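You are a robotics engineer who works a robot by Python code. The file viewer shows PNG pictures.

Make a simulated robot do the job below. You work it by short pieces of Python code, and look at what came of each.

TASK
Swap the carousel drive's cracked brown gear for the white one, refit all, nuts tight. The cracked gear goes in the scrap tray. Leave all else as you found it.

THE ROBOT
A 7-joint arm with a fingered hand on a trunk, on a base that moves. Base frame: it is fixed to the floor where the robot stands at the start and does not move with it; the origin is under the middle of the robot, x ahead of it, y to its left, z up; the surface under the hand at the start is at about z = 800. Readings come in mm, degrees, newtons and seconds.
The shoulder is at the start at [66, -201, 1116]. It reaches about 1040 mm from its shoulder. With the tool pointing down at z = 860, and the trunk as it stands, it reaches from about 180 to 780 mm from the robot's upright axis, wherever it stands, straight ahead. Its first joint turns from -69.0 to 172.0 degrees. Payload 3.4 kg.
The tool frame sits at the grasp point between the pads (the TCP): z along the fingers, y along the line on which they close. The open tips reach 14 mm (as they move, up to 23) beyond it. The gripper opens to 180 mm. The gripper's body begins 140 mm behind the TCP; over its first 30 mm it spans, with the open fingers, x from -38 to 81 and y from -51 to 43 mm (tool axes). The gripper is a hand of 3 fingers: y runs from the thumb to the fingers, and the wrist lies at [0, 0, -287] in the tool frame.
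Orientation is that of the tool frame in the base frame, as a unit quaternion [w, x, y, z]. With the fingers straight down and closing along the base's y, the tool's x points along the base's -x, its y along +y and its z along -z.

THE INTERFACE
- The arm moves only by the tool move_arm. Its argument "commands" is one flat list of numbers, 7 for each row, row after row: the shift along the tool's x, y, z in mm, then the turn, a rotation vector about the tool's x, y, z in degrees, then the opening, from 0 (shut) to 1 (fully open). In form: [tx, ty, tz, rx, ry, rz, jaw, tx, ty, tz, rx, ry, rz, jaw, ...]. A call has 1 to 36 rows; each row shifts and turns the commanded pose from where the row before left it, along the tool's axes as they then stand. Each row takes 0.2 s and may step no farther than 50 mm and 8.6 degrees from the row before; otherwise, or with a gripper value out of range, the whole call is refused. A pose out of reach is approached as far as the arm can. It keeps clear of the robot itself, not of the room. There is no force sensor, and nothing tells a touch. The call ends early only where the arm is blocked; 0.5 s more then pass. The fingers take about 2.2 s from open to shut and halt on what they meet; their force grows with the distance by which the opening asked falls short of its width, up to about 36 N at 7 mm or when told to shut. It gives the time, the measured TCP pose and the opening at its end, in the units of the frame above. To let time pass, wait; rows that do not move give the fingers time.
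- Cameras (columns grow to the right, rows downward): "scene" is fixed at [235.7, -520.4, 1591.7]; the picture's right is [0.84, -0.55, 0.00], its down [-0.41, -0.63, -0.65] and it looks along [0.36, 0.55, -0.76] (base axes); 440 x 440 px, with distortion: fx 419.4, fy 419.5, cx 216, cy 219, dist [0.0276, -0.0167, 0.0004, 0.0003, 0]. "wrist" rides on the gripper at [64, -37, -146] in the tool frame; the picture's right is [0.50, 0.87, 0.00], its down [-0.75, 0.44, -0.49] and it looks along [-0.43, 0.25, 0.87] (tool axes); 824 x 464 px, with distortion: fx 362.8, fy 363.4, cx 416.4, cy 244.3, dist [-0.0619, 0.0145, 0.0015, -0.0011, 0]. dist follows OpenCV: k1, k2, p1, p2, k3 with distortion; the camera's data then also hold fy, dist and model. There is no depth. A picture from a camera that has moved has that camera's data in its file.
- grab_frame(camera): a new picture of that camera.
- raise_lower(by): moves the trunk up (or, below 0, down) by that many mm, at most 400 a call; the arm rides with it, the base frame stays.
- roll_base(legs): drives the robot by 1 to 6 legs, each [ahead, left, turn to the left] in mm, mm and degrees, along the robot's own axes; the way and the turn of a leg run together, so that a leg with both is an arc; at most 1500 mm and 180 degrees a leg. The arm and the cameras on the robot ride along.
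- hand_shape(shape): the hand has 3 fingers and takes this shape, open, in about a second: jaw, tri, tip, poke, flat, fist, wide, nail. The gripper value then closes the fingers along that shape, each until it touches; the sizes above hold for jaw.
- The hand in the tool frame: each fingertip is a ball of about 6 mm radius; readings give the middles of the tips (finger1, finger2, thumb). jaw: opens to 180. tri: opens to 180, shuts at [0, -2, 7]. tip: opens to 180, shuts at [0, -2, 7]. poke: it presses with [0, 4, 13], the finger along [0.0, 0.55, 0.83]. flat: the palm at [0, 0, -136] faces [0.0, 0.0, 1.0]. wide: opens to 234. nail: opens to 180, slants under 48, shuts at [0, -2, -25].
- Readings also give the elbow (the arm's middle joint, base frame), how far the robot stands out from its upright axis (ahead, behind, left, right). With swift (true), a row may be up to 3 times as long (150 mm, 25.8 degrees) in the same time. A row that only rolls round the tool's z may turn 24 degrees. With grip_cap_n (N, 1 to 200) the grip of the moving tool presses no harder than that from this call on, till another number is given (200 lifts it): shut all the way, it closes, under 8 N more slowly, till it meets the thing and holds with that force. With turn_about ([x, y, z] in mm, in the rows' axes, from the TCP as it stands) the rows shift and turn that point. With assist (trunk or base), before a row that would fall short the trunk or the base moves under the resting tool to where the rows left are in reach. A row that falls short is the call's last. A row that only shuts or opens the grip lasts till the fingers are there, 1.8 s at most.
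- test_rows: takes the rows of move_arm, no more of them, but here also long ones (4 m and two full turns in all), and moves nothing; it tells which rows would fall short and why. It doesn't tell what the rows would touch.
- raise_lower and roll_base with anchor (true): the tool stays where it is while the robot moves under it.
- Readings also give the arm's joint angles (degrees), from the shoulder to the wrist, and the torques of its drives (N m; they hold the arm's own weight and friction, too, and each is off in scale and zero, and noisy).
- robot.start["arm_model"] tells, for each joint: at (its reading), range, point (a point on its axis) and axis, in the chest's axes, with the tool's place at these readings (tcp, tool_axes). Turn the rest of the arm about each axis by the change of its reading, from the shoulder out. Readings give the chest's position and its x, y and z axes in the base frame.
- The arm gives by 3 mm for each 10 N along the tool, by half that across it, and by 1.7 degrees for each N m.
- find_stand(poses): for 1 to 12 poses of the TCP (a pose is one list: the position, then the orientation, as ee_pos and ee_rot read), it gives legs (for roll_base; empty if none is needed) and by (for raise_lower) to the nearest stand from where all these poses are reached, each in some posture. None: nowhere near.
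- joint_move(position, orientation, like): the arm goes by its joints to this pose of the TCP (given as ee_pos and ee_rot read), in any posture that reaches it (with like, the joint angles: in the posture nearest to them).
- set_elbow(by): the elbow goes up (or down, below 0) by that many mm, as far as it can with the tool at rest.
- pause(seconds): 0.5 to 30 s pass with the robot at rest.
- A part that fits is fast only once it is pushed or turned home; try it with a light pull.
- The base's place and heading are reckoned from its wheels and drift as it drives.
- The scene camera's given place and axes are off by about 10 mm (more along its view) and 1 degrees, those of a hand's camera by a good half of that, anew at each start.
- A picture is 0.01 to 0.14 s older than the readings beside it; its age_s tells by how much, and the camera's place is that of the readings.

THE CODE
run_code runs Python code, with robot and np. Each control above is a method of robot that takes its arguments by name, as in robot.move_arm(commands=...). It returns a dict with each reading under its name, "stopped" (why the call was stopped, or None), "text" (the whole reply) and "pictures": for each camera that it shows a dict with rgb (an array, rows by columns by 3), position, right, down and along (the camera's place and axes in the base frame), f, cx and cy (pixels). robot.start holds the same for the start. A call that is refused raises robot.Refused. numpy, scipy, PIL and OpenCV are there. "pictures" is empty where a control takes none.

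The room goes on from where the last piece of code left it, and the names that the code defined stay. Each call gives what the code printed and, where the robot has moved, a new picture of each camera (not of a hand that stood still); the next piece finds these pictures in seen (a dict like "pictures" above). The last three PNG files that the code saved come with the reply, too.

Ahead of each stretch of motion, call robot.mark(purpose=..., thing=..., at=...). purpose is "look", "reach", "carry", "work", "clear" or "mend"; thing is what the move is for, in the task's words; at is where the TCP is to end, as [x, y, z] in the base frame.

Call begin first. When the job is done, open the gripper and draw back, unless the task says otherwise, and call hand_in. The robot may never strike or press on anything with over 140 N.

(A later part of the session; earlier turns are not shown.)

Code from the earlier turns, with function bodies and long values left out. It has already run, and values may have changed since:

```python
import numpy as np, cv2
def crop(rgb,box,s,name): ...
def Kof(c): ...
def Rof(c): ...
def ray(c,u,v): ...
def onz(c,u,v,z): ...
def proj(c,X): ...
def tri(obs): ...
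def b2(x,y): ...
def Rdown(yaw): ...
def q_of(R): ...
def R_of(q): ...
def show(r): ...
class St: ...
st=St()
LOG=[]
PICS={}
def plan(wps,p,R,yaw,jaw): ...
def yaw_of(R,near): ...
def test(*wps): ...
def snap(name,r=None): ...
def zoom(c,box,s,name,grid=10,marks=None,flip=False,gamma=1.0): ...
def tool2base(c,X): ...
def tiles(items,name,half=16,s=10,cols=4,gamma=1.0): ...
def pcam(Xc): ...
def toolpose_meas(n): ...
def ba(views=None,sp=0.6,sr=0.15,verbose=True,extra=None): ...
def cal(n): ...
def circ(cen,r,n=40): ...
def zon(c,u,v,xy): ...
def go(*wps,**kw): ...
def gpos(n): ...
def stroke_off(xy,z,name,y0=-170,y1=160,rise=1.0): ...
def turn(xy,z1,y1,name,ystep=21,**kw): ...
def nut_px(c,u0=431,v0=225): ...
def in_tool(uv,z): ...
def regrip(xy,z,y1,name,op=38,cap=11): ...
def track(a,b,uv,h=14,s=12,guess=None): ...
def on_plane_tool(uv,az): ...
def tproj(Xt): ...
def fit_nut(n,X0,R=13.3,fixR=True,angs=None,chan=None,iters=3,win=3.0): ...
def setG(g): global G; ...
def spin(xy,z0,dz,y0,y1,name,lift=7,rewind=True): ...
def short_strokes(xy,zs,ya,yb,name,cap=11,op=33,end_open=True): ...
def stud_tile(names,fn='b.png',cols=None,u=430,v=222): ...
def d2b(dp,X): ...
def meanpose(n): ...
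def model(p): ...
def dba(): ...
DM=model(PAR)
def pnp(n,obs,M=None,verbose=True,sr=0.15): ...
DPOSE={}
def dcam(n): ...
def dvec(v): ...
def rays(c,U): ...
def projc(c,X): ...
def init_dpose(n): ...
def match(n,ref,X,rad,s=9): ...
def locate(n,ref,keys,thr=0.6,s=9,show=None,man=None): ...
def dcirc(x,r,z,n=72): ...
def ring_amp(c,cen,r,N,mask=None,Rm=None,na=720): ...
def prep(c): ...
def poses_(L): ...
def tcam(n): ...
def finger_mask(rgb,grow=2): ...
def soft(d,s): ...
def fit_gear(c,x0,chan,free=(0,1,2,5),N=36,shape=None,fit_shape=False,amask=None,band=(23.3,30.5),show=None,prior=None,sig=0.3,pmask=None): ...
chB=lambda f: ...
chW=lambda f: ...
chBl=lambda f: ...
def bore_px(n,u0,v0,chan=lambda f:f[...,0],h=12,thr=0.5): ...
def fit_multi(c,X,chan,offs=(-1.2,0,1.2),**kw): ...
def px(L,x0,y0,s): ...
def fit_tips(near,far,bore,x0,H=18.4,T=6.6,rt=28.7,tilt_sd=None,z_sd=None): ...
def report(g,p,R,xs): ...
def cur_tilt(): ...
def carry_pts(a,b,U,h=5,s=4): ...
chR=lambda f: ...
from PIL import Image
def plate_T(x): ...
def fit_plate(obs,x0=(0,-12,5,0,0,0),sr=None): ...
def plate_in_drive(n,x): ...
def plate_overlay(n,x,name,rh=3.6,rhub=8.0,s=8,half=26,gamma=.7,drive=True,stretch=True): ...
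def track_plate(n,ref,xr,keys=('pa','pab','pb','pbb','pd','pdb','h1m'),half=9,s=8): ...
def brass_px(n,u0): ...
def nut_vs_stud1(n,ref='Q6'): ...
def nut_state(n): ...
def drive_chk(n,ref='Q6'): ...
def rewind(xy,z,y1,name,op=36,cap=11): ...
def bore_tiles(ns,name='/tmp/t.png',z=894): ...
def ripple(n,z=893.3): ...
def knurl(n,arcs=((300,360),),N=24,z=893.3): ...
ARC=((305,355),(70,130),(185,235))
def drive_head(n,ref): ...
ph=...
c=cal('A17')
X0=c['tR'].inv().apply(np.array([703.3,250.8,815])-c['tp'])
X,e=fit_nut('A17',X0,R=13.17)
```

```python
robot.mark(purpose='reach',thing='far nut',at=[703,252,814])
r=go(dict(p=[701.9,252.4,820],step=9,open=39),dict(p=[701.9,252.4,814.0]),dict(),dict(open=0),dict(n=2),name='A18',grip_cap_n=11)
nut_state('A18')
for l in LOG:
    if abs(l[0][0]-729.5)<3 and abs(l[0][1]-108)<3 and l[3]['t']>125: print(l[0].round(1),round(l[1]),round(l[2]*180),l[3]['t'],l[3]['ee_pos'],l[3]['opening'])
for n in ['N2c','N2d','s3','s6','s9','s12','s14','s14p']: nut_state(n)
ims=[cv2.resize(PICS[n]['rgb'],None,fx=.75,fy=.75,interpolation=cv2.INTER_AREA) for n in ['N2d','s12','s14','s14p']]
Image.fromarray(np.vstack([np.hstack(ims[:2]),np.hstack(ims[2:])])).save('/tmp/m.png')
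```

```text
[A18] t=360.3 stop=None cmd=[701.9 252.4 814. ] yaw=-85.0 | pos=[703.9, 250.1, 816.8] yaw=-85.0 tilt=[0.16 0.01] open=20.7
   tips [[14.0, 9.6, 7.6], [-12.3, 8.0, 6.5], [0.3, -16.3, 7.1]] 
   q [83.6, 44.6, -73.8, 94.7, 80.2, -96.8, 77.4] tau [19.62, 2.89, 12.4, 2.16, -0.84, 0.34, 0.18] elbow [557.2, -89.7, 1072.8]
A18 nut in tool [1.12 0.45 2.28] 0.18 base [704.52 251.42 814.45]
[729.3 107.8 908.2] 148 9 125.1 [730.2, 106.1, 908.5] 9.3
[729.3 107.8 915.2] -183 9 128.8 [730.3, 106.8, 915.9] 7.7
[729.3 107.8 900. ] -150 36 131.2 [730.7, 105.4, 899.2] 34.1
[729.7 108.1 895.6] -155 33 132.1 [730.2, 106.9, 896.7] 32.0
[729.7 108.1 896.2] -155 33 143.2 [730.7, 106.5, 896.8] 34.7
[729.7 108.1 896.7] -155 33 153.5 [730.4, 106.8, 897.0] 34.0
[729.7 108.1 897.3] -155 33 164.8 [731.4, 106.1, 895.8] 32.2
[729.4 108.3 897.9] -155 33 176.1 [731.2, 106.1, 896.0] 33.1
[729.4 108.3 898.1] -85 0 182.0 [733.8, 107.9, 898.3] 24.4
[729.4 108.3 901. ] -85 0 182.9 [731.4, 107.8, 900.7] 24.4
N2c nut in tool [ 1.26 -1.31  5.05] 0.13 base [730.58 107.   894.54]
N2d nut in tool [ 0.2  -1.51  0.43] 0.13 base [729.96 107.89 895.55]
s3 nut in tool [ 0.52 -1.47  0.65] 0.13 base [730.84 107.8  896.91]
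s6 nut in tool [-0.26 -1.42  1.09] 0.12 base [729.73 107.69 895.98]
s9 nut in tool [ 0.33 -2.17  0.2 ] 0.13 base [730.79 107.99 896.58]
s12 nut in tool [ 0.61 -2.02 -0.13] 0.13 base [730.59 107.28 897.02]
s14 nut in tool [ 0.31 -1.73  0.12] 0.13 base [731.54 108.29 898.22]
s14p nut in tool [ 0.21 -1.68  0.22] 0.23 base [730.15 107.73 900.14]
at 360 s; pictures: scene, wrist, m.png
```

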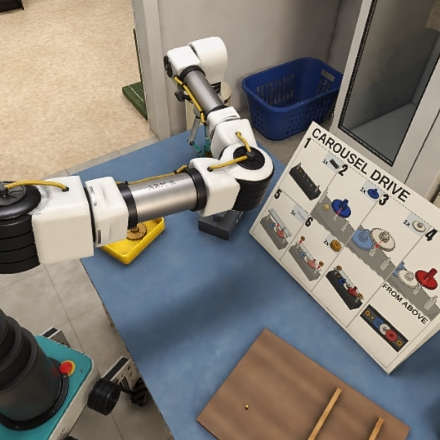

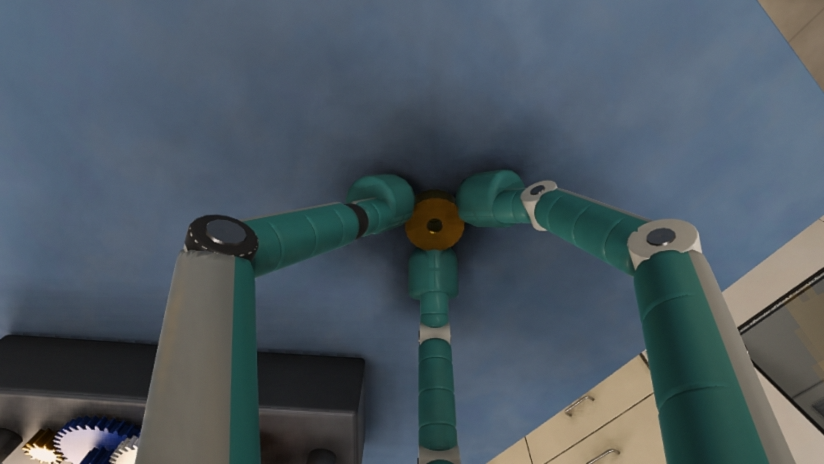

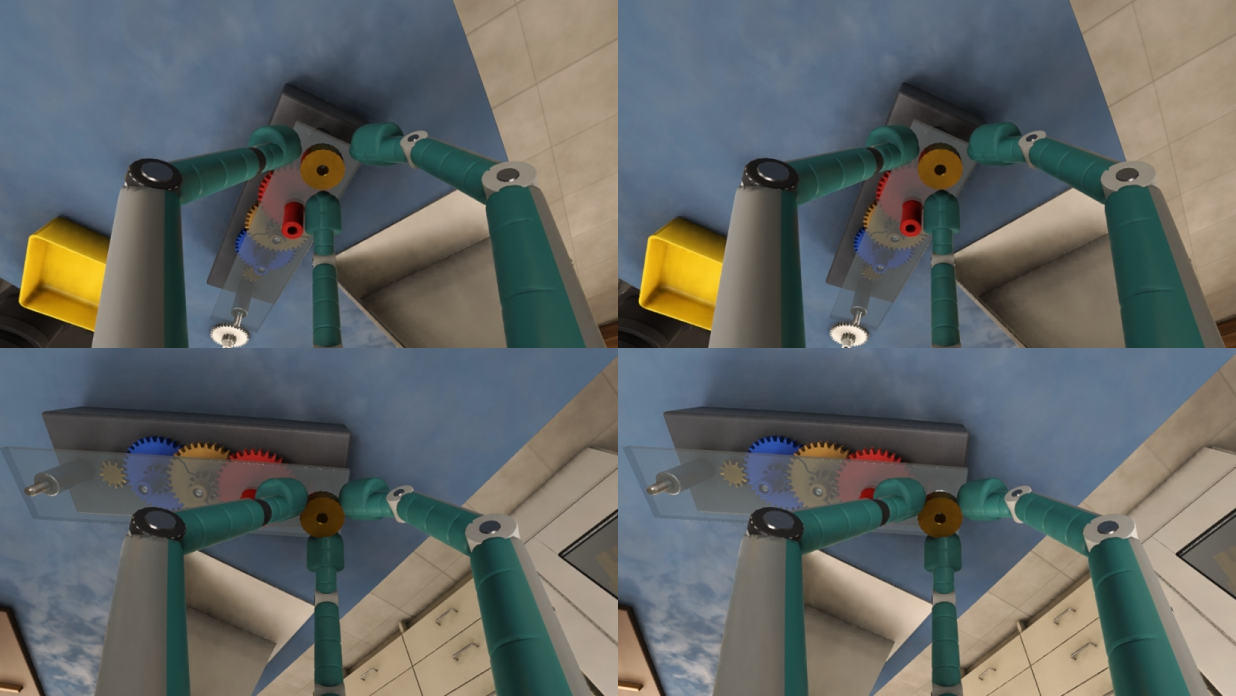

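```python
setG([0.9,-0.2,0]);p=st.p.copy()
robot.mark(purpose='carry',thing='far nut',at=[729.4,108.2,910])
r=go(dict(p=[p[0],p[1],830],step=10),dict(p=[708,222,885],step=32),dict(p=[722,150,921],step=30),dict(p=[729,110,921],step=22),dict(p=[729.4,108.3,910],step=6),dict(n=2),name='A19')
nut_state('A19')
for n in ['s14','s14p']:
    locate(n,'A16',['brass','sb','c1t','c3t','sh1'] if False else ['brass','sb','c1t','c3t'],show=f'/tmp/{n}.png')
locate('A19','s14',['brass','sb','c1t','c3t','sm'],show='/tmp/t.png')
```

```text
[A19] t=363.0 stop=None cmd=[729.4 108.3 910. ] yaw=-85.0 | pos=[730.0, 108.3, 911.5] yaw=-85.0 tilt=[0. 0.] open=20.8
   tips [[15.5, 8.2, 6.8], [-12.5, 6.4, 7.0], [0.3, -16.3, 7.1]] 
   q [89.0, 61.5, -67.7, 101.8, 88.5, -105.0, 68.6] tau [15.37, 3.01, 12.17, 1.73, -0.94, 0.43, 0.18] elbow [533.4, -197.2, 1111.4]
A19 nut in tool [ 1.24 -0.14  2.31] 0.32 base [729.59 108.22 909.63]
Traceback (most recent call last):
  File "code149", line 6, in <module>
    locate(n,'A16',['brass','sb','c1t','c3t','sh1'] if False else ['brass','sb','c1t','c3t'],show=f'/tmp/{n}.png')
    ~~~~~~^^^^^^^^^^^^^^^^^^^^^^^^^^^^^^^^^^^^^^^^^^^^^^^^^^^^^^^^^^^^^^^^^^^^^^^^^^^^^^^^^^^^^^^^^^^^^^^^^^^^^^^^
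  File "code62", line 28, in locate
    uv,v=match(n,ref,DM[k],RAD[k],s if it==0 else 3);sc[k]=round(v,2)
         ~~~~~^^^^^^^^^^^^^^^^^^^^^^^^^^^^^^^^^^^^^^
  File "code62", line 10, in match
    c=dcam(n);cr=dcam(ref);u0=projc(c,X)[0];h=max(4,int(rad*363/np.linalg.norm(X-c['position'])))
                 ~~~~^^^^^
  File "code61", line 17, in dcam
    p,R=DPOSE[n];c=dict(PICS[n]);M=(R*CAM['R']).as_matrix();c.update(position=p+R.apply(CAM['t']),right=M[:,0],down=M[:,1],along=M[:,2],tp=p,tR=R);return c
        ~~~~~^^^
KeyError: 'A16'
at 363 s; pictures: scene, wrist
```

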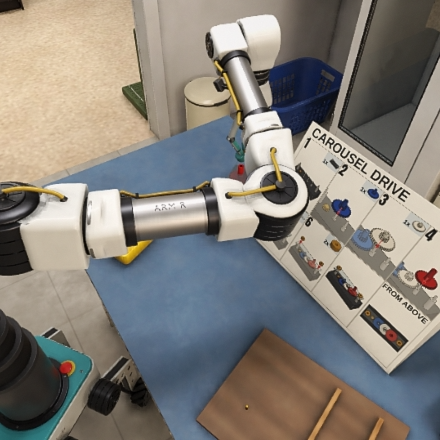

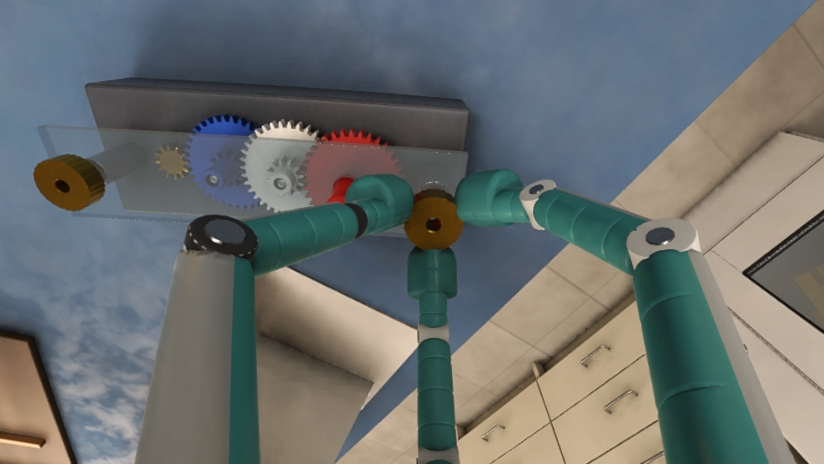

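```python
def nut_in_drive(n,z=2.):
    p,R=DPOSE[n];X,e=fit_nut(n,[.6,-1,z],R=13.17,angs=np.r_[np.arange(295,365,3),np.arange(65,135,3),np.arange(180,245,3)]);Y=p+R.apply(X[:3]);print(n,'nut tool',X[:3],e,'drive',Y.round(2));return Y
init_dpose('s14');init_dpose('s14p')
locate('s14','Q6',['brass','sb','c1t','c3t'],thr=.5)
Yr=nut_in_drive('s14',0)
locate('s14p','s14',['brass','sb','c1t','c3t','sm','st1']);nut_in_drive('s14p',0)
locate('A19','s14',['brass','sb','c1t','c3t','sm'],show='/tmp/t.png')
Y=nut_in_drive('A19')
tiles([(n,PICS[n],432,215) for n in ['s14','s14p','A19']],'/tmp/t2.png',half=42,s=5,cols=3,gamma=.55)
```

```text
s14 G in drive [187.48   0.37 906.01] yaw -116.28 tilt [-0.27 -1.14] d [ 2.82  0.85  7.67 -0.29 -1.06 -0.68] res {'brass': (-0.5, -0.2), 'sb': (-1.2, -1.6), 'c1t': (0.6, 3.6), 'c3t': (1.1, 0.3)}
  scores {'brass': 0.89, 'sb': 0.95, 'c1t': 0.96, 'c3t': 0.65}
s14 nut tool [ 0.4  -1.84 -0.1 ] 0.12 drive [185.78   0.65 906.07]
s14p G in drive [187.35   0.18 907.62] yaw -116.4 tilt [-0.19 -0.86] d [ 4.17  0.32  7.25 -0.15 -0.76 -0.74] res {'brass': (-0.0, 0.1), 'sb': (-0.1, 0.1), 'c1t': (0.5, 0.2), 'c3t': (0.4, -0.1), 'sm': (-0.5, 0.0), 'st1': (-0.2, -0.2)}
  scores {'brass': 0.97, 'sb': 0.96, 'c1t': 1.0, 'c3t': 0.99, 'sm': 0.95, 'st1': 0.97}
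s14p nut tool [ 0.27 -1.77  0.04] 0.14 drive [185.67   0.31 907.55]
A19 G in drive [184.43   0.25 920.58] yaw -116.49 tilt [-0.05 -0.82] d [ 3.32 -0.05  8.64 -0.09 -0.78 -0.68] res {'brass': (-0.1, 0.1), 'sb': (-0.2, 0.1), 'c1t': (0.5, 0.1), 'c3t': (0.8, 0.0), 'sm': (-1.0, -0.3)}
  scores {'brass': 0.94, 'sb': 0.96, 'c1t': 0.99, 'c3t': 0.99, 'sm': 0.75}
A19 nut tool [ 1.66 -0.46  1.33] 0.14 drive [184.55   1.04 919.25]
at 363 s; pictures: t.png, t2.png
```

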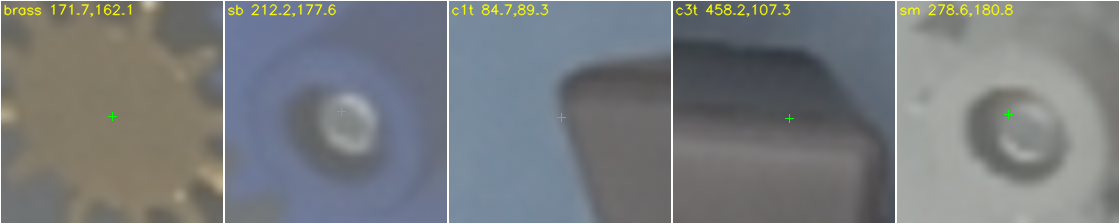

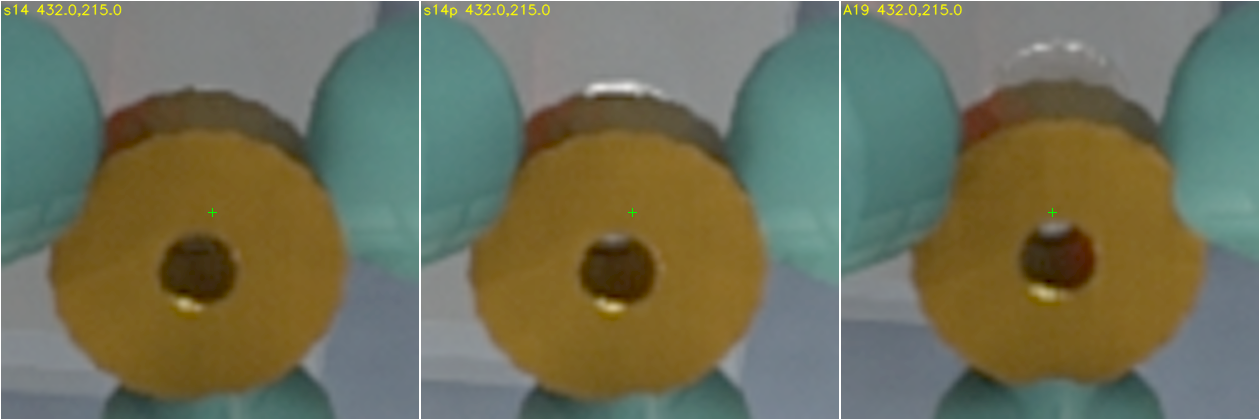

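```python
init_dpose('s14')
Yr=nut_in_drive('s14',0)
locate('s14p','s14',['brass','sb','c1t','c3t','sm','st1']);nut_in_drive('s14p',0)
locate('A19','s14',['brass','sb','c1t','c3t','sm'],show='/tmp/t.png')
Y=nut_in_drive('A19');print(Y-Yr)
# shoulder rim overlay
a=np.radians(np.arange(0,360,10));C=np.array([Yr[0],Yr[1],874.05])
zoom(PICS['A19'],(400,165,470,225),12,'/tmp/t2.png',marks=projc(dcam('A19'),C+np.c_[7.9*np.cos(a),7.9*np.sin(a),0*a]),gamma=.6)
zoom(PICS['s14p'],(400,165,470,225),12,'/tmp/t3.png',marks=projc(dcam('s14p'),C+np.c_[7.9*np.cos(a),7.9*np.sin(a),0*a]),gamma=.6)
```

```text
s14 nut tool [ 0.4  -1.84 -0.1 ] 0.12 drive [182.95  -0.22 898.44]
s14p G in drive [184.32  -0.37 900.67] yaw -115.64 tilt [-0.   -0.07] d [ 1.15 -0.24  0.3   0.03  0.03  0.02] res {'brass': (-0.1, 0.0), 'sb': (0.2, -0.0), 'c1t': (-0.0, -0.1), 'c3t': (-0.0, -0.0), 'sm': (-0.1, 0.1), 'st1': (0.0, 0.0)}
  scores {'brass': 0.97, 'sb': 0.97, 'c1t': 1.0, 'c3t': 0.99, 'sm': 0.94, 'st1': 0.99}
s14p nut tool [ 0.27 -1.77  0.04] 0.14 drive [182.63  -0.26 900.63]
A19 G in drive [181.75  -0.18 913.48] yaw -115.71 tilt [ 0.07 -0.02] d [ 0.65 -0.48  1.54  0.02  0.03  0.1 ] res {'brass': (-0.1, -0.0), 'sb': (0.3, 0.1), 'c1t': (-0.0, -0.0), 'c3t': (0.1, -0.0), 'sm': (-0.2, -0.1)}
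  scores {'brass': 0.93, 'sb': 0.96, 'c1t': 1.0, 'c3t': 0.97, 'sm': 0.78}
A19 nut tool [ 1.66 -0.46  1.33] 0.14 drive [181.84   0.62 912.16]
[-1.11  0.84 13.72]
at 363 s; pictures: t.png, t2.png, t3.png
```

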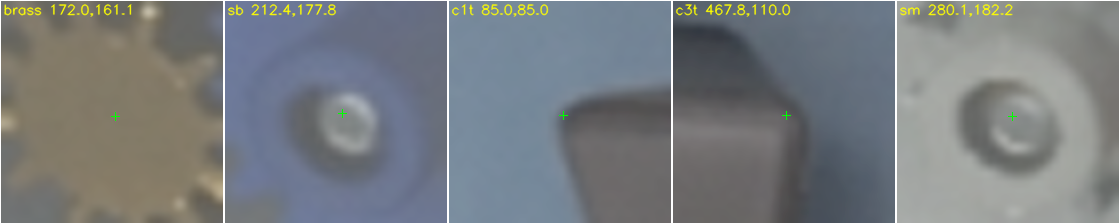

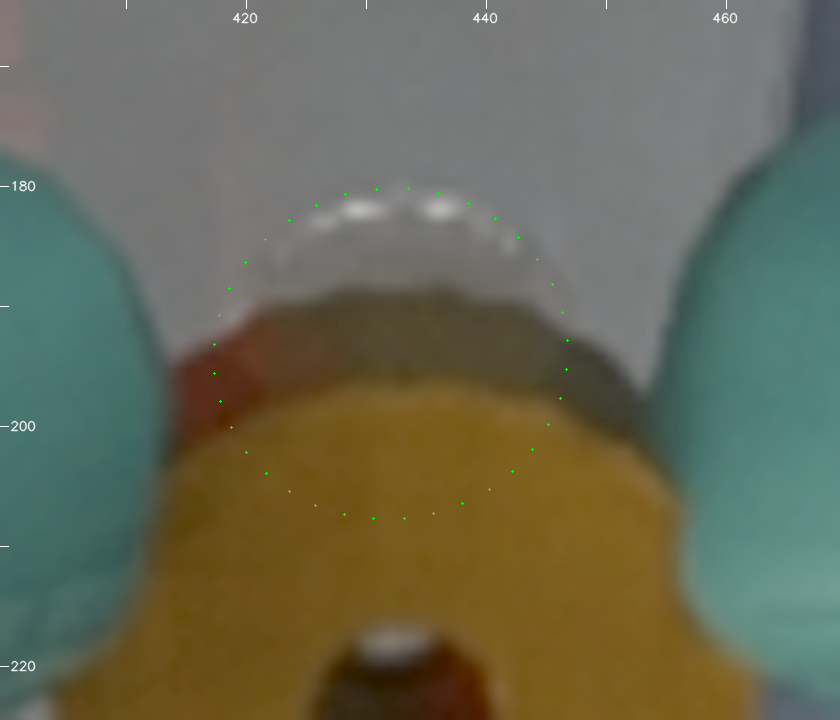

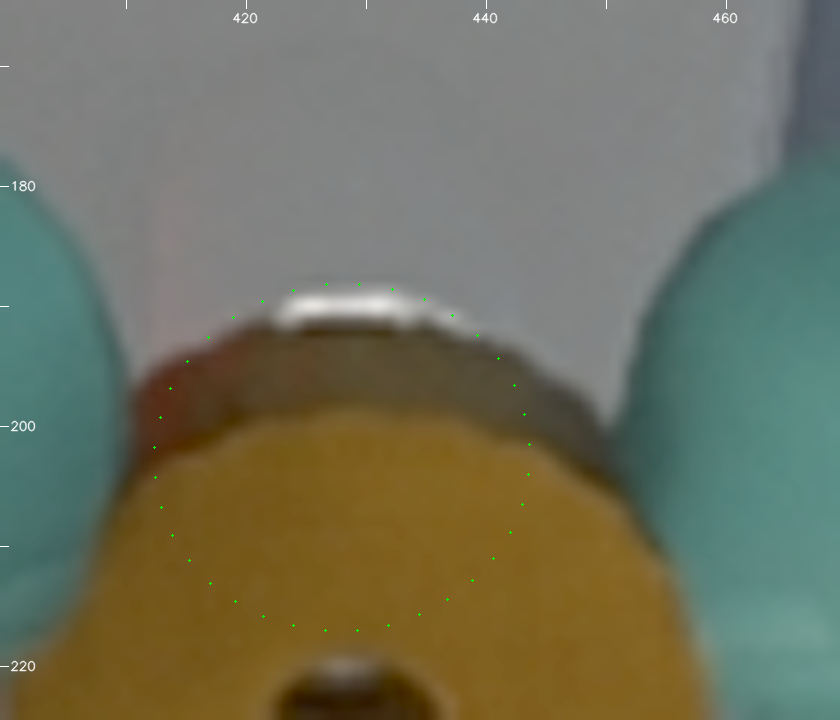

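```python
setG([1.3,-0.3,0])
p=st.p+dvec([0.9,-0.6,0])
robot.mark(purpose='carry',thing='far nut',at=[730.5,108.5,898])
r=go(dict(p=[p[0],p[1],905]),dict(p=[p[0],p[1],900],step=2.5),dict(n=2),name='A20')
locate('A20','s14',['brass','sb','c1t','c3t','sm'])
Y=nut_in_drive('A20');print(Y-Yr)
```

```text
[A20] t=364.1 stop=None cmd=[730.3 108.6 900. ] yaw=-85.0 | pos=[732.6, 106.0, 902.1] yaw=-85.0 tilt=[0.08 0.08] open=20.8
   tips [[14.6, 7.9, 6.9], [-12.5, 6.4, 7.0], [0.0, -17.0, 6.5]] 
   q [88.0, 61.5, -68.0, 101.5, 87.8, -103.9, 68.2] tau [15.67, 2.9, 12.28, 1.4, -1.0, 0.47, 0.16] elbow [531.9, -190.9, 1108.3]
A20 G in drive [183.92  -0.81 902.32] yaw -115.75 tilt [0.18 0.04] d [0.9  0.13 0.9  0.02 0.05 0.03] res {'brass': (-0.1, 0.1), 'sb': (0.2, 0.0), 'c1t': (-0.0, -0.1), 'c3t': (0.0, -0.0), 'sm': (-0.1, -0.0)}
  scores {'brass': 0.95, 'sb': 0.96, 'c1t': 1.0, 'c3t': 0.98, 'sm': 0.82}
A20 nut tool [ 1.38 -0.48  1.68] 0.12 drive [183.79  -0.66 900.64]
[ 0.84 -0.44  2.2 ]
at 364 s; pictures: scene, wrist
```

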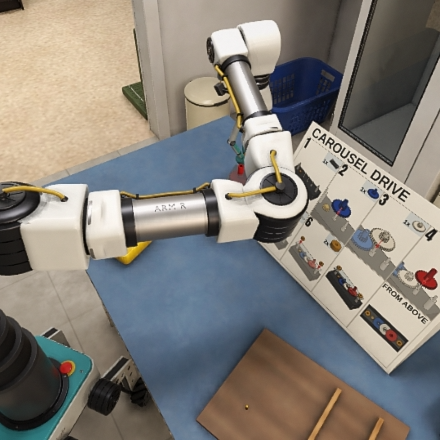

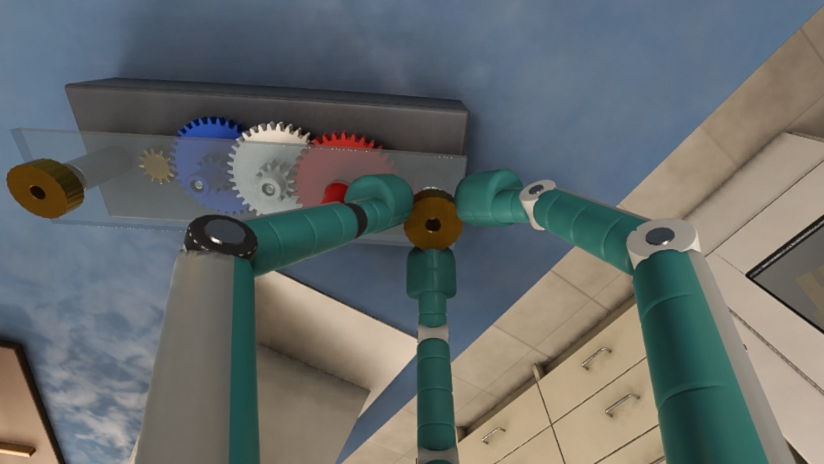

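```python
p=st.p+dvec([-0.55,0.3,0]);xy=[p[0],p[1]]
r=go(dict(p=[*xy,897.2],step=1.5),dict(n=2),name='A21')
locate('A21','s14',['brass','sb','c1t','c3t','sm'])
Y=nut_in_drive('A21');print(Y-Yr)
if np.hypot(*(Y-Yr)[:2])<1 and Y[2]<899.2:
    robot.mark(purpose='work',thing='far nut',at=[*xy,897])
    r=go(dict(yaw=-155,ystep=17.6),dict(),name='A22');nut_state('A22')
```

```text
[A21] t=365.0 stop=None cmd=[729.7 108.6 897.2] yaw=-85.0 | pos=[731.4, 106.6, 899.4] yaw=-85.0 tilt=[0.16 0.01] open=20.7
   tips [[14.6, 7.9, 6.9], [-12.5, 6.4, 7.0], [-0.2, -15.8, 7.5]] 
   q [87.8, 61.6, -68.1, 101.8, 87.6, -103.6, 68.4] tau [15.21, 3.3, 11.84, 1.38, -0.69, 0.28, 0.1] elbow [530.5, -192.2, 1104.7]
A21 G in drive [183.3   -0.33 899.84] yaw -115.76 tilt [ 0.17 -0.02] d [ 0.49  0.05  0.79  0.01  0.05 -0.01] res {'brass': (-0.1, 0.1), 'sb': (0.2, 0.1), 'c1t': (-0.0, -0.1), 'c3t': (0.0, -0.0), 'sm': (-0.1, -0.1)}
  scores {'brass': 0.95, 'sb': 0.96, 'c1t': 1.0, 'c3t': 0.98, 'sm': 0.86}
A21 nut tool [ 1.31 -0.33  1.74] 0.11 drive [183.28  -0.3  898.1 ]
[ 0.32 -0.08 -0.34]
[A22] t=366.5 stop=None cmd=[729.7 108.6 897.2] yaw=-155.0 | pos=[729.0, 107.1, 900.1] yaw=-154.7 tilt=[-0.14  0.09] open=20.7
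   tips [[14.6, 7.9, 6.9], [-12.5, 6.4, 7.0], [0.6, -16.4, 7.7]] 
   q [88.1, 61.6, -68.7, 102.0, 87.8, -103.5, 138.3] tau [17.13, 2.49, 13.01, 0.77, -1.33, 0.62, 0.24] elbow [531.4, -194.1, 1110.2]
A22 nut in tool [ 0.76 -0.52  2.32] 0.26 base [730.29 107.09 897.37]
at 366 s; pictures: scene, wrist
```

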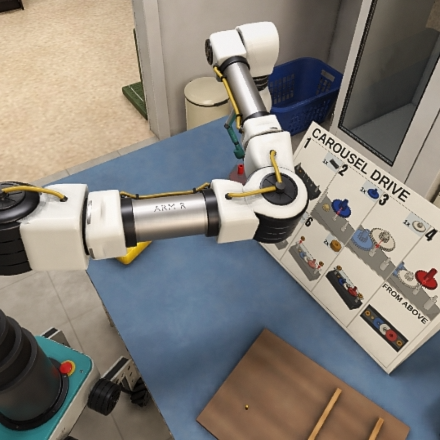

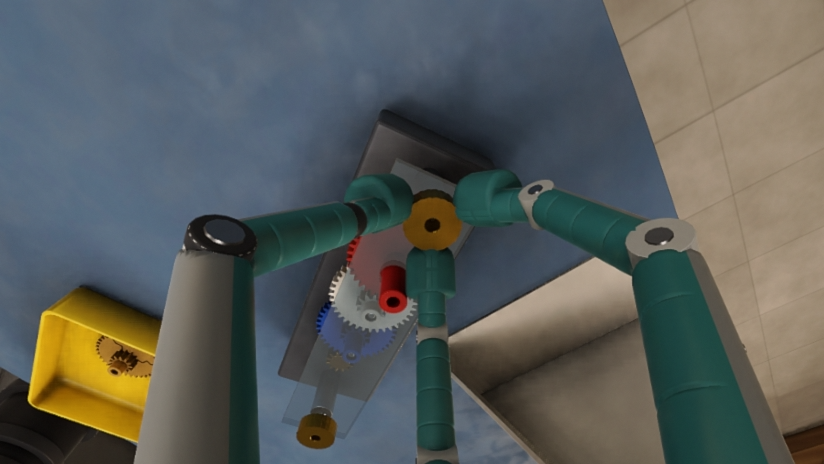

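```python
setG([0.4,-1.3,0]);xy=[729.5,108.4]
def strokes(xy,zs,name,ya=-85,yb=-155,op=33,cap=11):
    w=[]
    for z in zs:
        w+=[dict(open=op),dict(yaw=ya,ystep=23.6),dict(p=[*xy,z]),dict(open=0),dict(yaw=yb,ystep=23.6),dict()]
    return go(*w,name=name,grip_cap_n=cap)
w=[dict(open=33),dict(p=[*xy,896.4],yaw=-147),dict(yaw=-85,ystep=23.6),dict(),dict(open=0),dict(yaw=-155,ystep=23.6),dict()]
r=go(*w,name='A23',grip_cap_n=11);nut_state('A23')
r=strokes(xy,[896.2,896.0,895.9],'A24');nut_state('A24');drive_chk('A24')
bore_tiles(['N2g','A22','A23','A24'],z=897)
```

```text
[A23] t=370.8 stop=None cmd=[729.5 108.4 896.4] yaw=-155.0 | pos=[731.2, 105.4, 898.0] yaw=-154.6 tilt=[-0.16  0.2 ] open=23.2
   tips [[13.3, 7.8, 7.1], [-12.1, 6.5, 7.7], [-0.4, -19.2, 6.9]] 
   q [87.0, 61.5, -67.6, 101.7, 87.3, -103.8, 137.9] tau [16.64, 3.09, 13.05, 1.04, -1.61, 0.49, 0.21] elbow [531.5, -197.3, 1105.1]
A23 nut in tool [ 0.59 -2.34 -0.25] 0.13 base [731.17 107.53 897.75]
[A24] t=382.1 stop=None cmd=[729.5 108.4 895.9] yaw=-155.0 | pos=[729.8, 106.8, 896.8] yaw=-154.6 tilt=[0.17 0.27] open=21.5
   tips [[14.8, 8.0, 6.9], [-12.4, 7.1, 6.6], [0.1, -17.6, 7.2]] 
   q [87.3, 61.6, -68.1, 101.7, 87.6, -103.5, 137.9] tau [16.26, 4.69, 12.88, 0.98, -1.78, 0.37, 0.22] elbow [532.2, -194.4, 1107.7]
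A24 nut in tool [ 0.83 -0.86 -0.57] 0.13 base [730.53 107.25 897.56]
A24 drive offsets [('sb', [-1.5, -0.5], 0.83), ('red', [-0.8, -0.6], 0.8), ('c1t', [-1.8, -0.1], 0.98), ('c2t', [-2.4, 0.8], 0.88)]
at 382 s; pictures: scene, wrist, t.png
```

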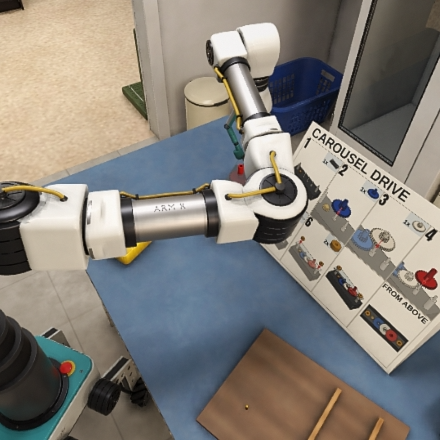

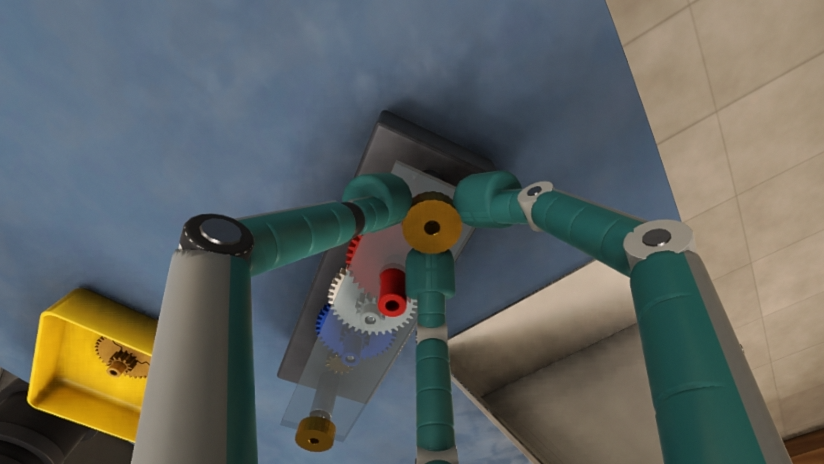

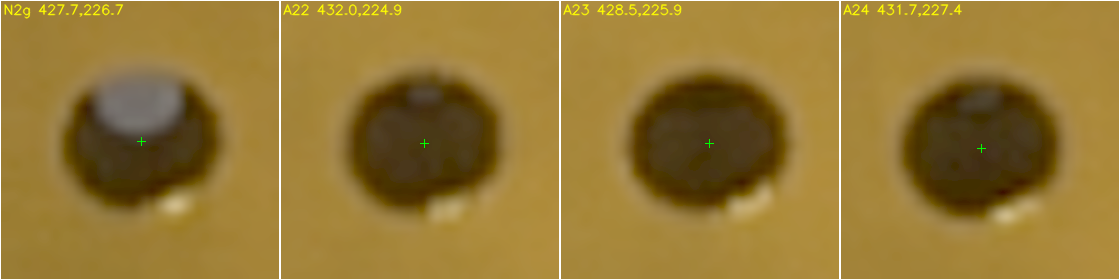

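```python
r=strokes(xy,[895.8,895.7,895.6],'A25');nut_state('A25');drive_chk('A25')
bore_tiles(['N2g','N2d','s6','s12','A22','A23','A24','A25'],z=896.5)
```

```text
[A25] t=393.8 stop=None cmd=[729.5 108.4 895.6] yaw=-155.0 | pos=[731.3, 105.7, 896.6] yaw=-154.8 tilt=[0.11 0.02] open=20.8
   tips [[13.3, 8.1, 7.4], [-12.3, 6.6, 7.2], [-0.2, -17.4, 6.4]] 
   q [87.1, 61.7, -68.1, 101.9, 87.4, -103.3, 138.3] tau [16.94, 3.58, 13.77, 1.34, -1.71, 1.16, 0.17] elbow [531.5, -194.5, 1107.9]
A25 nut in tool [ 0.96 -1.27  0.45] 0.24 base [730.99 108.   895.18]
A25 drive offsets [('sb', [1.0, 0.4], 0.89), ('red', [1.2, 0.2], 0.8), ('c1t', [1.1, 0.5], 0.98), ('c2t', [0.6, 2.0], 0.87)]
at 394 s; pictures: scene, wrist, t.png
```

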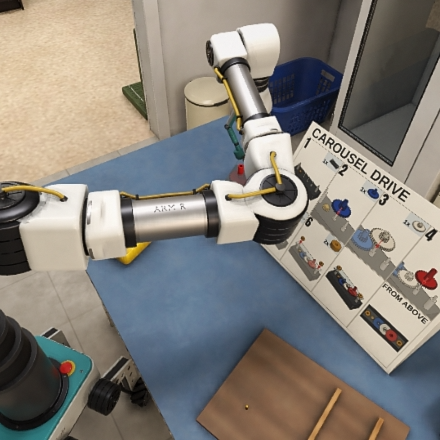

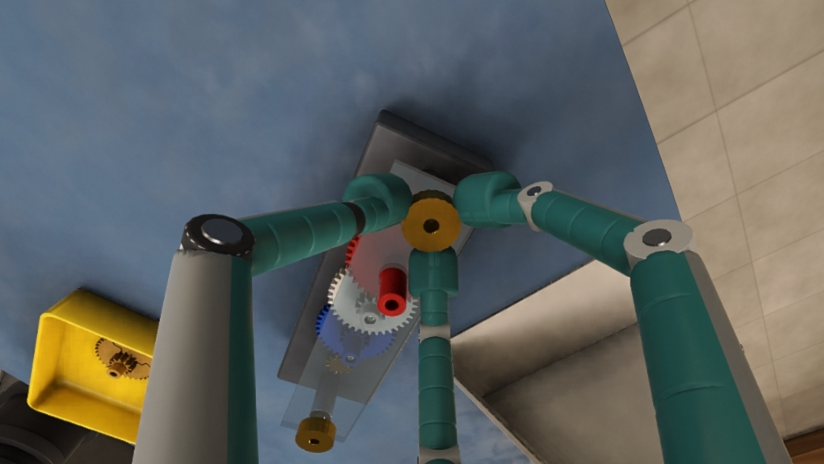

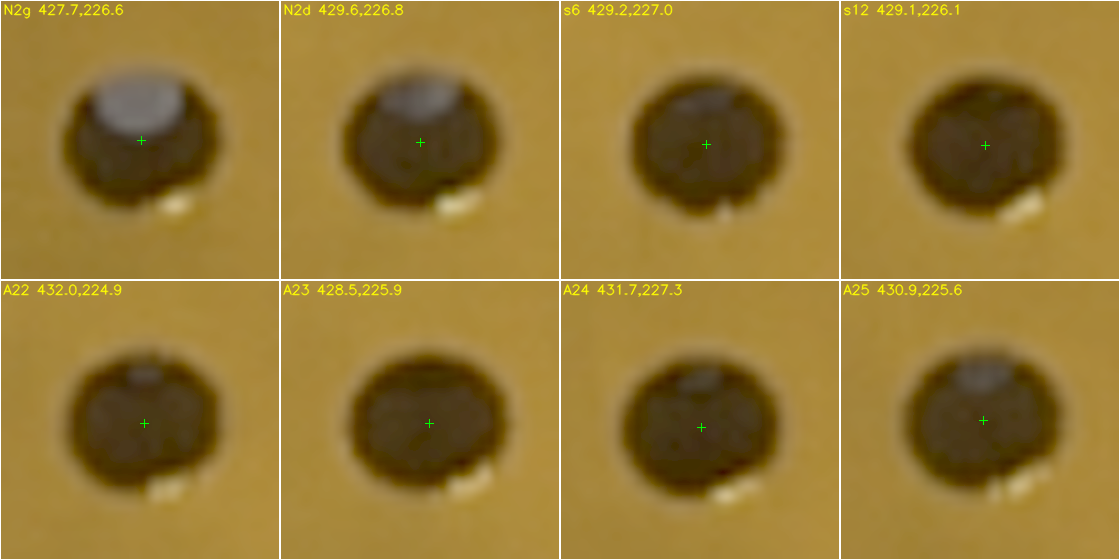

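```python
for n,zs in [('A26',[895.5,895.4,895.3]),('A27',[895.2,895.1,895.0])]:
    r=strokes(xy,zs,n);nut_state(n);drive_chk(n)
    if r['joint torques'][6]>.29 or r['stopped']: break
bore_tiles(['N2g','N2d','A26','A27'],z=895)
```

```text
[A26] t=405.8 stop=None cmd=[729.5 108.4 895.3] yaw=-155.0 | pos=[731.7, 106.8, 897.2] yaw=-154.7 tilt=[-0.25  0.06] open=25.3
   tips [[14.3, 7.6, 6.6], [-13.0, 7.6, 7.2], [0.3, -18.9, 6.5]] 
   q [88.1, 61.6, -69.0, 101.8, 87.7, -103.3, 138.1] tau [16.91, 3.21, 13.19, 0.81, -1.43, 0.25, 0.15] elbow [531.1, -193.8, 1109.3]
A26 nut in tool [ 0.04 -1.44  0.26] 0.13 base [730.9  107.82 896.21]
A26 drive offsets [('sb', [-1.0, -0.3], 0.92), ('red', [-0.2, -0.3], 0.8), ('c1t', [-1.9, 0.3], 0.98), ('c2t', [-2.1, 0.7], 0.89)]
[A27] t=417.3 stop=None cmd=[729.5 108.4 895. ] yaw=-155.0 | pos=[730.5, 105.4, 896.2] yaw=-154.8 tilt=[0.2  0.16] open=23.9
   tips [[12.8, 8.8, 6.8], [-12.7, 7.5, 7.4], [-0.3, -17.5, 6.7]] 
   q [87.7, 61.8, -68.5, 102.0, 87.7, -103.3, 138.2] tau [15.92, 3.25, 12.61, 1.48, -0.91, 0.46, 0.21] elbow [531.5, -198.4, 1108.4]
A27 nut in tool [ 0.64 -1.87  1.46] 0.25 base [730.6  107.24 894.57]
A27 drive offsets [('sb', [-0.6, -0.2], 0.93), ('red', [-0.1, -0.4], 0.81), ('c1t', [-0.7, 0.0], 0.98), ('c2t', [-1.1, 1.2], 0.87)]
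at 417 s; pictures: scene, wrist, t.png
```

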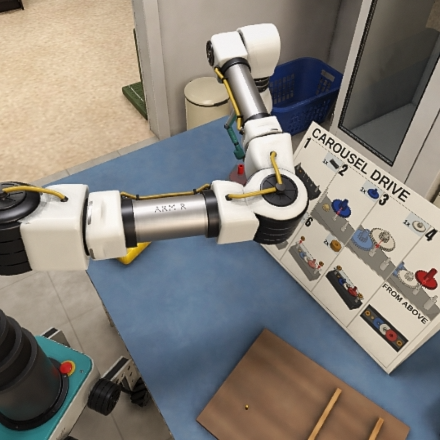

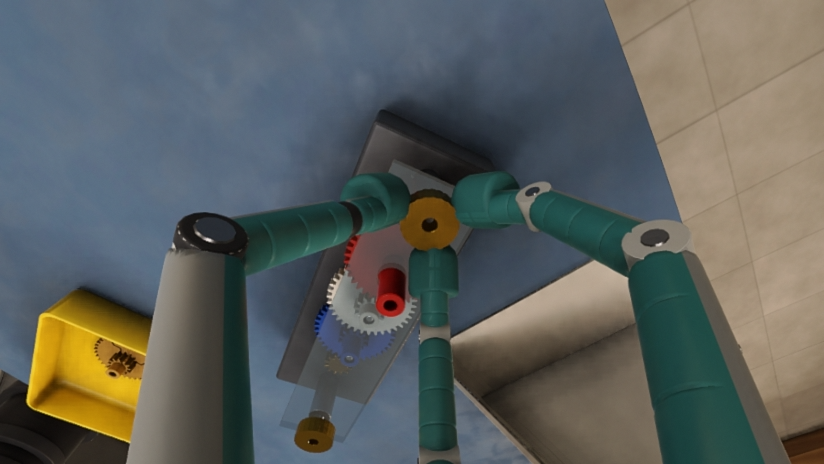

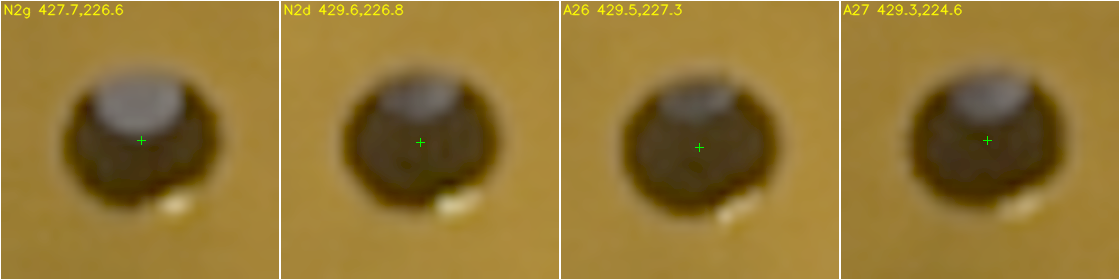

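```python
r=strokes(xy,[894.9,894.8,894.8],'A28');nut_state('A28')
k=0;ns=['N2g','A28']
while r['joint torques'][6]<.27 and not r['stopped'] and k<6:
    k+=1;n=f'A29_{k}';r=strokes(xy,[894.7],n);nut_state(n);ns.append(n)
drive_chk(ns[-1]);bore_tiles(ns,z=893.5)
```

```text
[A28] t=428.6 stop=None cmd=[729.5 108.4 894.8] yaw=-155.0 | pos=[730.3, 106.2, 895.9] yaw=-154.9 tilt=[-0.14  0.09] open=21.2
   tips [[12.8, 8.8, 6.8], [-12.7, 7.5, 7.4], [0.3, -17.1, 7.3]] 
   q [87.8, 61.8, -68.6, 102.0, 87.5, -103.4, 138.4] tau [17.77, 4.15, 13.55, 0.86, -1.85, 0.53, 0.13] elbow [532.3, -196.9, 1109.0]
A28 nut in tool [ 0.58 -1.75  1.31] 0.25 base [730.66 107.96 894.58]
[A29_1] t=433.0 stop=None cmd=[729.5 108.4 894.7] yaw=-155.0 | pos=[730.5, 106.6, 895.9] yaw=-154.8 tilt=[0. 0.] open=21.9
   tips [[13.8, 7.8, 7.2], [-13.1, 6.8, 6.4], [0.3, -17.1, 7.3]] 
   q [86.7, 61.6, -67.3, 102.1, 87.1, -103.7, 138.3] tau [17.1, 3.67, 13.66, 0.81, -1.91, 1.12, 0.22] elbow [533.3, -192.8, 1105.2]
A29_1 nut in tool [ 1.03 -1.22  1.77] 0.25 base [730.84 107.71 893.86]
[A29_2] t=437.1 stop=None cmd=[729.5 108.4 894.7] yaw=-155.0 | pos=[731.4, 107.0, 895.1] yaw=-155.0 tilt=[0.2  0.16] open=22.9
   tips [[12.7, 7.9, 7.0], [-12.7, 7.1, 6.5], [0.3, -17.1, 7.3]] 
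   q [86.9, 61.6, -67.7, 101.7, 87.4, -103.5, 138.1] tau [16.79, 3.01, 13.21, 0.73, -1.67, 0.87, 0.21] elbow [532.3, -193.5, 1104.2]
A29_2 nut in tool [ 0.18 -1.43  2.52] 0.25 base [731.15 108.08 893.34]
[A29_3] t=441.5 stop=None cmd=[729.5 108.4 894.7] yaw=-155.0 | pos=[729.9, 107.2, 894.8] yaw=-154.9 tilt=[-0.14  0.09] open=23.2
   tips [[14.3, 8.7, 7.4], [-13.0, 7.3, 6.7], [0.0, -16.4, 4.9]] 
   q [87.4, 61.5, -68.6, 101.9, 87.3, -103.4, 138.5] tau [17.51, 2.6, 12.97, 1.23, -1.72, 0.84, 0.24] elbow [530.6, -195.4, 1106.9]
A29_3 nut in tool [ 0.77 -0.77  2.52] 0.25 base [730.24 108.44 892.23]
[A29_4] t=446.2 stop=None cmd=[729.5 108.4 894.7] yaw=-155.0 | pos=[730.8, 106.2, 895.8] yaw=-154.7 tilt=[-0.08  0.34] open=24.0
   tips [[12.6, 7.3, 7.5], [-11.8, 7.8, 7.4], [0.7, -18.6, 6.2]] 
   q [87.5, 61.6, -68.0, 101.7, 87.5, -103.7, 138.1] tau [17.17, 1.64, 12.88, 1.53, -0.99, 1.13, 0.24] elbow [529.7, -194.5, 1106.2]
A29_4 nut in tool [ 0.26 -2.09  2.23] 0.24 base [730.05 107.89 893.12]
[A29_5] t=450.1 stop=None cmd=[729.5 108.4 894.7] yaw=-155.0 | pos=[730.9, 106.7, 897.7] yaw=-154.6 tilt=[-0.2  -0.16] open=22.6
   tips [[12.6, 7.3, 7.5], [-14.0, 7.5, 7.2], [-0.3, -18.1, 6.9]] 
   q [87.1, 61.4, -68.1, 101.8, 87.0, -103.5, 138.0] tau [15.91, 3.12, 12.79, 1.58, -1.11, 0.29, 0.22] elbow [530.5, -193.3, 1108.2]
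A29_5 nut in tool [-0.67 -0.8   2.92] 0.25 base [730.32 107.   893.68]
[A29_6] t=454.3 stop=None cmd=[729.5 108.4 894.7] yaw=-155.0 | pos=[731.2, 106.0, 896.7] yaw=-154.3 tilt=[-0.14  0.09] open=22.1
   tips [[14.2, 6.4, 6.9], [-11.0, 9.5, 7.5], [-0.3, -18.1, 6.9]] 
   q [87.4, 61.6, -67.9, 102.0, 87.3, -103.8, 137.9] tau [17.02, 2.85, 12.78, 1.19, -1.52, 0.73, 0.37] elbow [534.0, -192.2, 1105.5]
A29_6 nut in tool [ 0.36 -1.43  3.29] 0.3 base [730.98 107.19 893.11]
A29_6 drive offsets [('sb', [-0.6, -0.8], 0.91), ('red', [-0.0, -0.7], 0.81), ('c1t', [-0.9, -0.5], 0.99), ('c2t', [-1.5, 0.3], 0.89)]
at 454 s; pictures: scene, wrist, t.png
```

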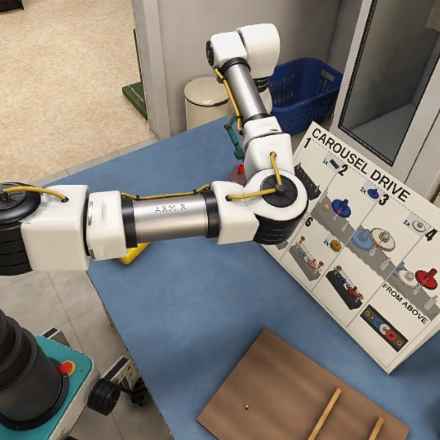

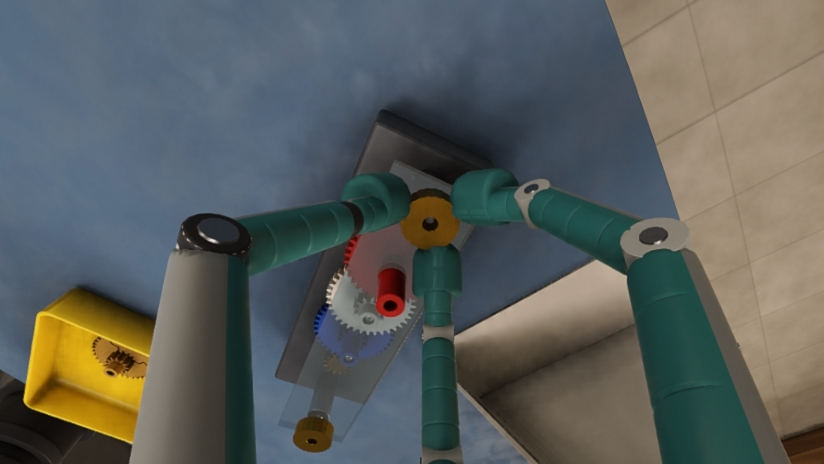

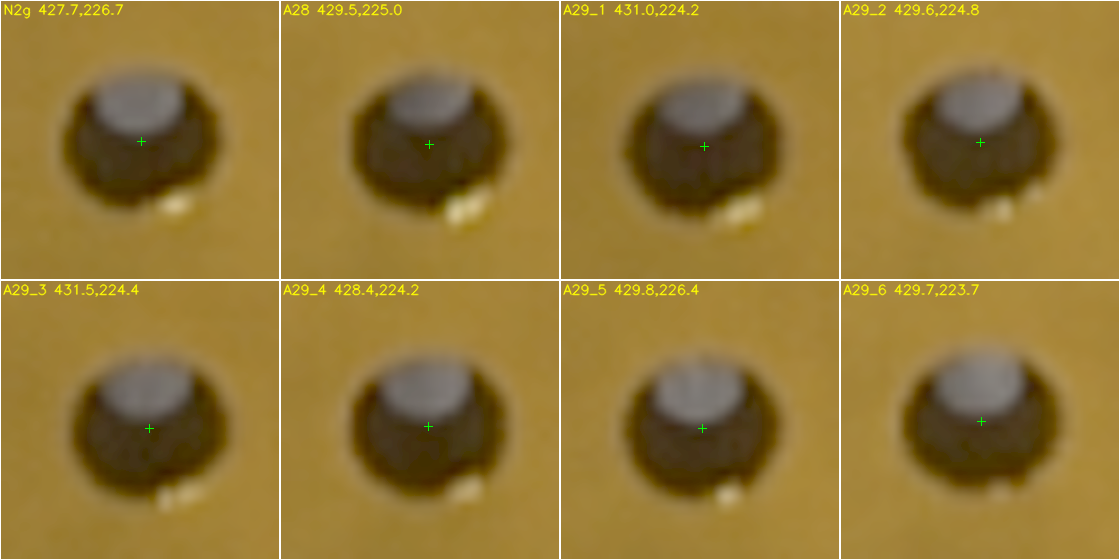

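```python
r=go(dict(open=33),dict(yaw=-88,ystep=23.6),dict(p=[*xy,894.7]),dict(open=0),dict(),name='A30',grip_cap_n=11)
ph,_=knurl('A30',ARC);init_dpose('A30');print('phase',ph)
for k in range(1,7):
    n=f'A31_{k}';r=go(dict(yaw=st.yaw-10,ystep=23.6),name=n,quiet=True)
    p_,a_=knurl(n,ARC);slip=(ph-p_+2)%15-2;ph=p_
    print(round(st.yaw),'tau7',r['joint torques'][6],'lag',round(yaw_of(R_of(r['ee_rot']),st.yaw)-st.yaw,2),'phase',p_,a_,'slip',round(slip,1),r['opening'],r['fingertips'])
    init_dpose(n);ds=[]
    for key in ['c1t','c3t']:
        u,v=match(n,'A30',DM[key],8,14);d=(np.ravel(onz(dcam(n),u[0],u[1],DM[key][2]))-DM[key])[:2];print('    ',key,d.round(1),round(v,2))
        if v>.85: ds.append(abs(d[1]))
    if r['joint torques'][6]>=.5 or (k>1 and slip>6.5) or max(ds+[0])>4 or r['fingertips'][0][0]<10: break
```

```text
[A30] t=457.9 stop=None cmd=[729.5 108.4 894.7] yaw=-88.0 | pos=[732.9, 108.6, 894.7] yaw=-87.9 tilt=[0. 0.] open=22.8
   tips [[13.6, 9.3, 6.8], [-13.0, 7.0, 6.7], [-0.2, -17.3, 6.1]] 
   q [88.2, 61.6, -69.4, 101.7, 87.6, -102.9, 71.2] tau [15.97, 3.64, 12.53, 1.41, -0.8, 0.19, 0.15] elbow [531.5, -193.6, 1109.9]
phase 0.5
-98 tau7 0.28 lag 0.38 phase 6.0 0.024 slip 9.5 22.1 [[14.8, 5.8, 6.6], [-11.3, 8.3, 7.6], [0.0, -17.8, 6.5]]
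     c1t [-1.2  0. ] 1.0
     c3t [0.2 0.3] 0.94
-108 tau7 0.36 lag 0.43 phase 13.2 0.034 slip 7.8 22.7 [[15.0, 5.9, 7.4], [-9.8, 9.1, 6.7], [0.7, -17.9, 5.9]]
     c1t [-1.4  0.5] 1.0
     c3t [0.6 0.5] 0.91
at 460 s; pictures: scene, wrist
```

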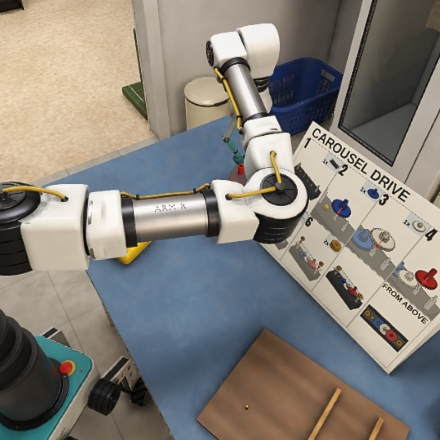

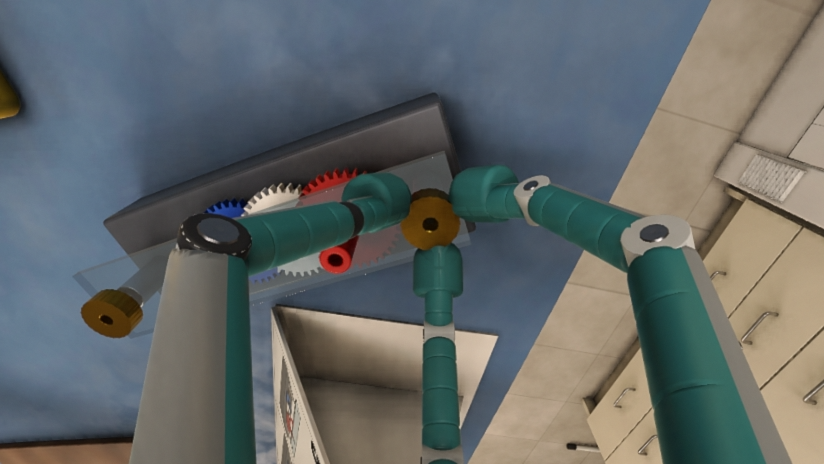

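```python
for k in range(3,7):
    n=f'A31_{k}';r=go(dict(yaw=st.yaw-10,ystep=23.6),name=n,quiet=True)
    p_,a_=knurl(n,ARC);slip=(ph-p_+2)%15-2;ph=p_
    print(round(st.yaw),'tau7',r['joint torques'][6],'lag',round(yaw_of(R_of(r['ee_rot']),st.yaw)-st.yaw,2),'phase',p_,a_,'slip',round(slip,1),r['opening'],r['fingertips'])
    init_dpose(n);ds=[]
    for key in ['c1t','c3t']:
        u,v=match(n,'A30',DM[key],8,14);d=(np.ravel(onz(dcam(n),u[0],u[1],DM[key][2]))-DM[key])[:2];print('    ',key,d.round(1),round(v,2))
        if v>.85: ds.append(abs(d[1]))
    if r['joint torques'][6]>=.49 or slip>8.5 or max(ds+[0])>4 or r['fingertips'][0][0]<10 or r['fingertips'][1][0]>-8.5: break
```

```text
-118 tau7 0.42 lag 0.77 phase 12.2 0.044 slip 1.0 22.6 [[12.9, 7.6, 6.8], [-11.2, 8.9, 6.9], [0.7, -17.9, 5.9]]
     c1t [-0.1  1.4] 0.99
     c3t [0.9 0.5] 0.86
-128 tau7 0.48 lag 0.98 phase 10.1 0.036 slip 2.1 22.6 [[12.9, 7.6, 6.8], [-11.2, 8.9, 6.9], [-0.3, -18.0, 6.8]]
     c1t [ -1.7 -10.7] 0.62
     c3t [ 1.  -0.7] 0.83
-138 tau7 0.48 lag 0.82 phase 3.7 0.022 slip 6.4 22.8 [[12.9, 7.6, 6.8], [-10.3, 9.9, 7.2], [-0.3, -18.0, 6.8]]
     c1t [ 4.1 11.9] 0.53
     c3t [ 0.9 -0.4] 0.76
-148 tau7 0.38 lag 0.88 phase 8.7 0.026 slip 10.0 22.5 [[12.0, 5.4, 6.8], [-9.6, 11.7, 7.4], [0.3, -18.0, 5.9]]
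     c1t [ -0.5 -11.9] 0.52
     c3t [ 1.  -0.5] 0.66
at 463 s; pictures: scene, wrist
```

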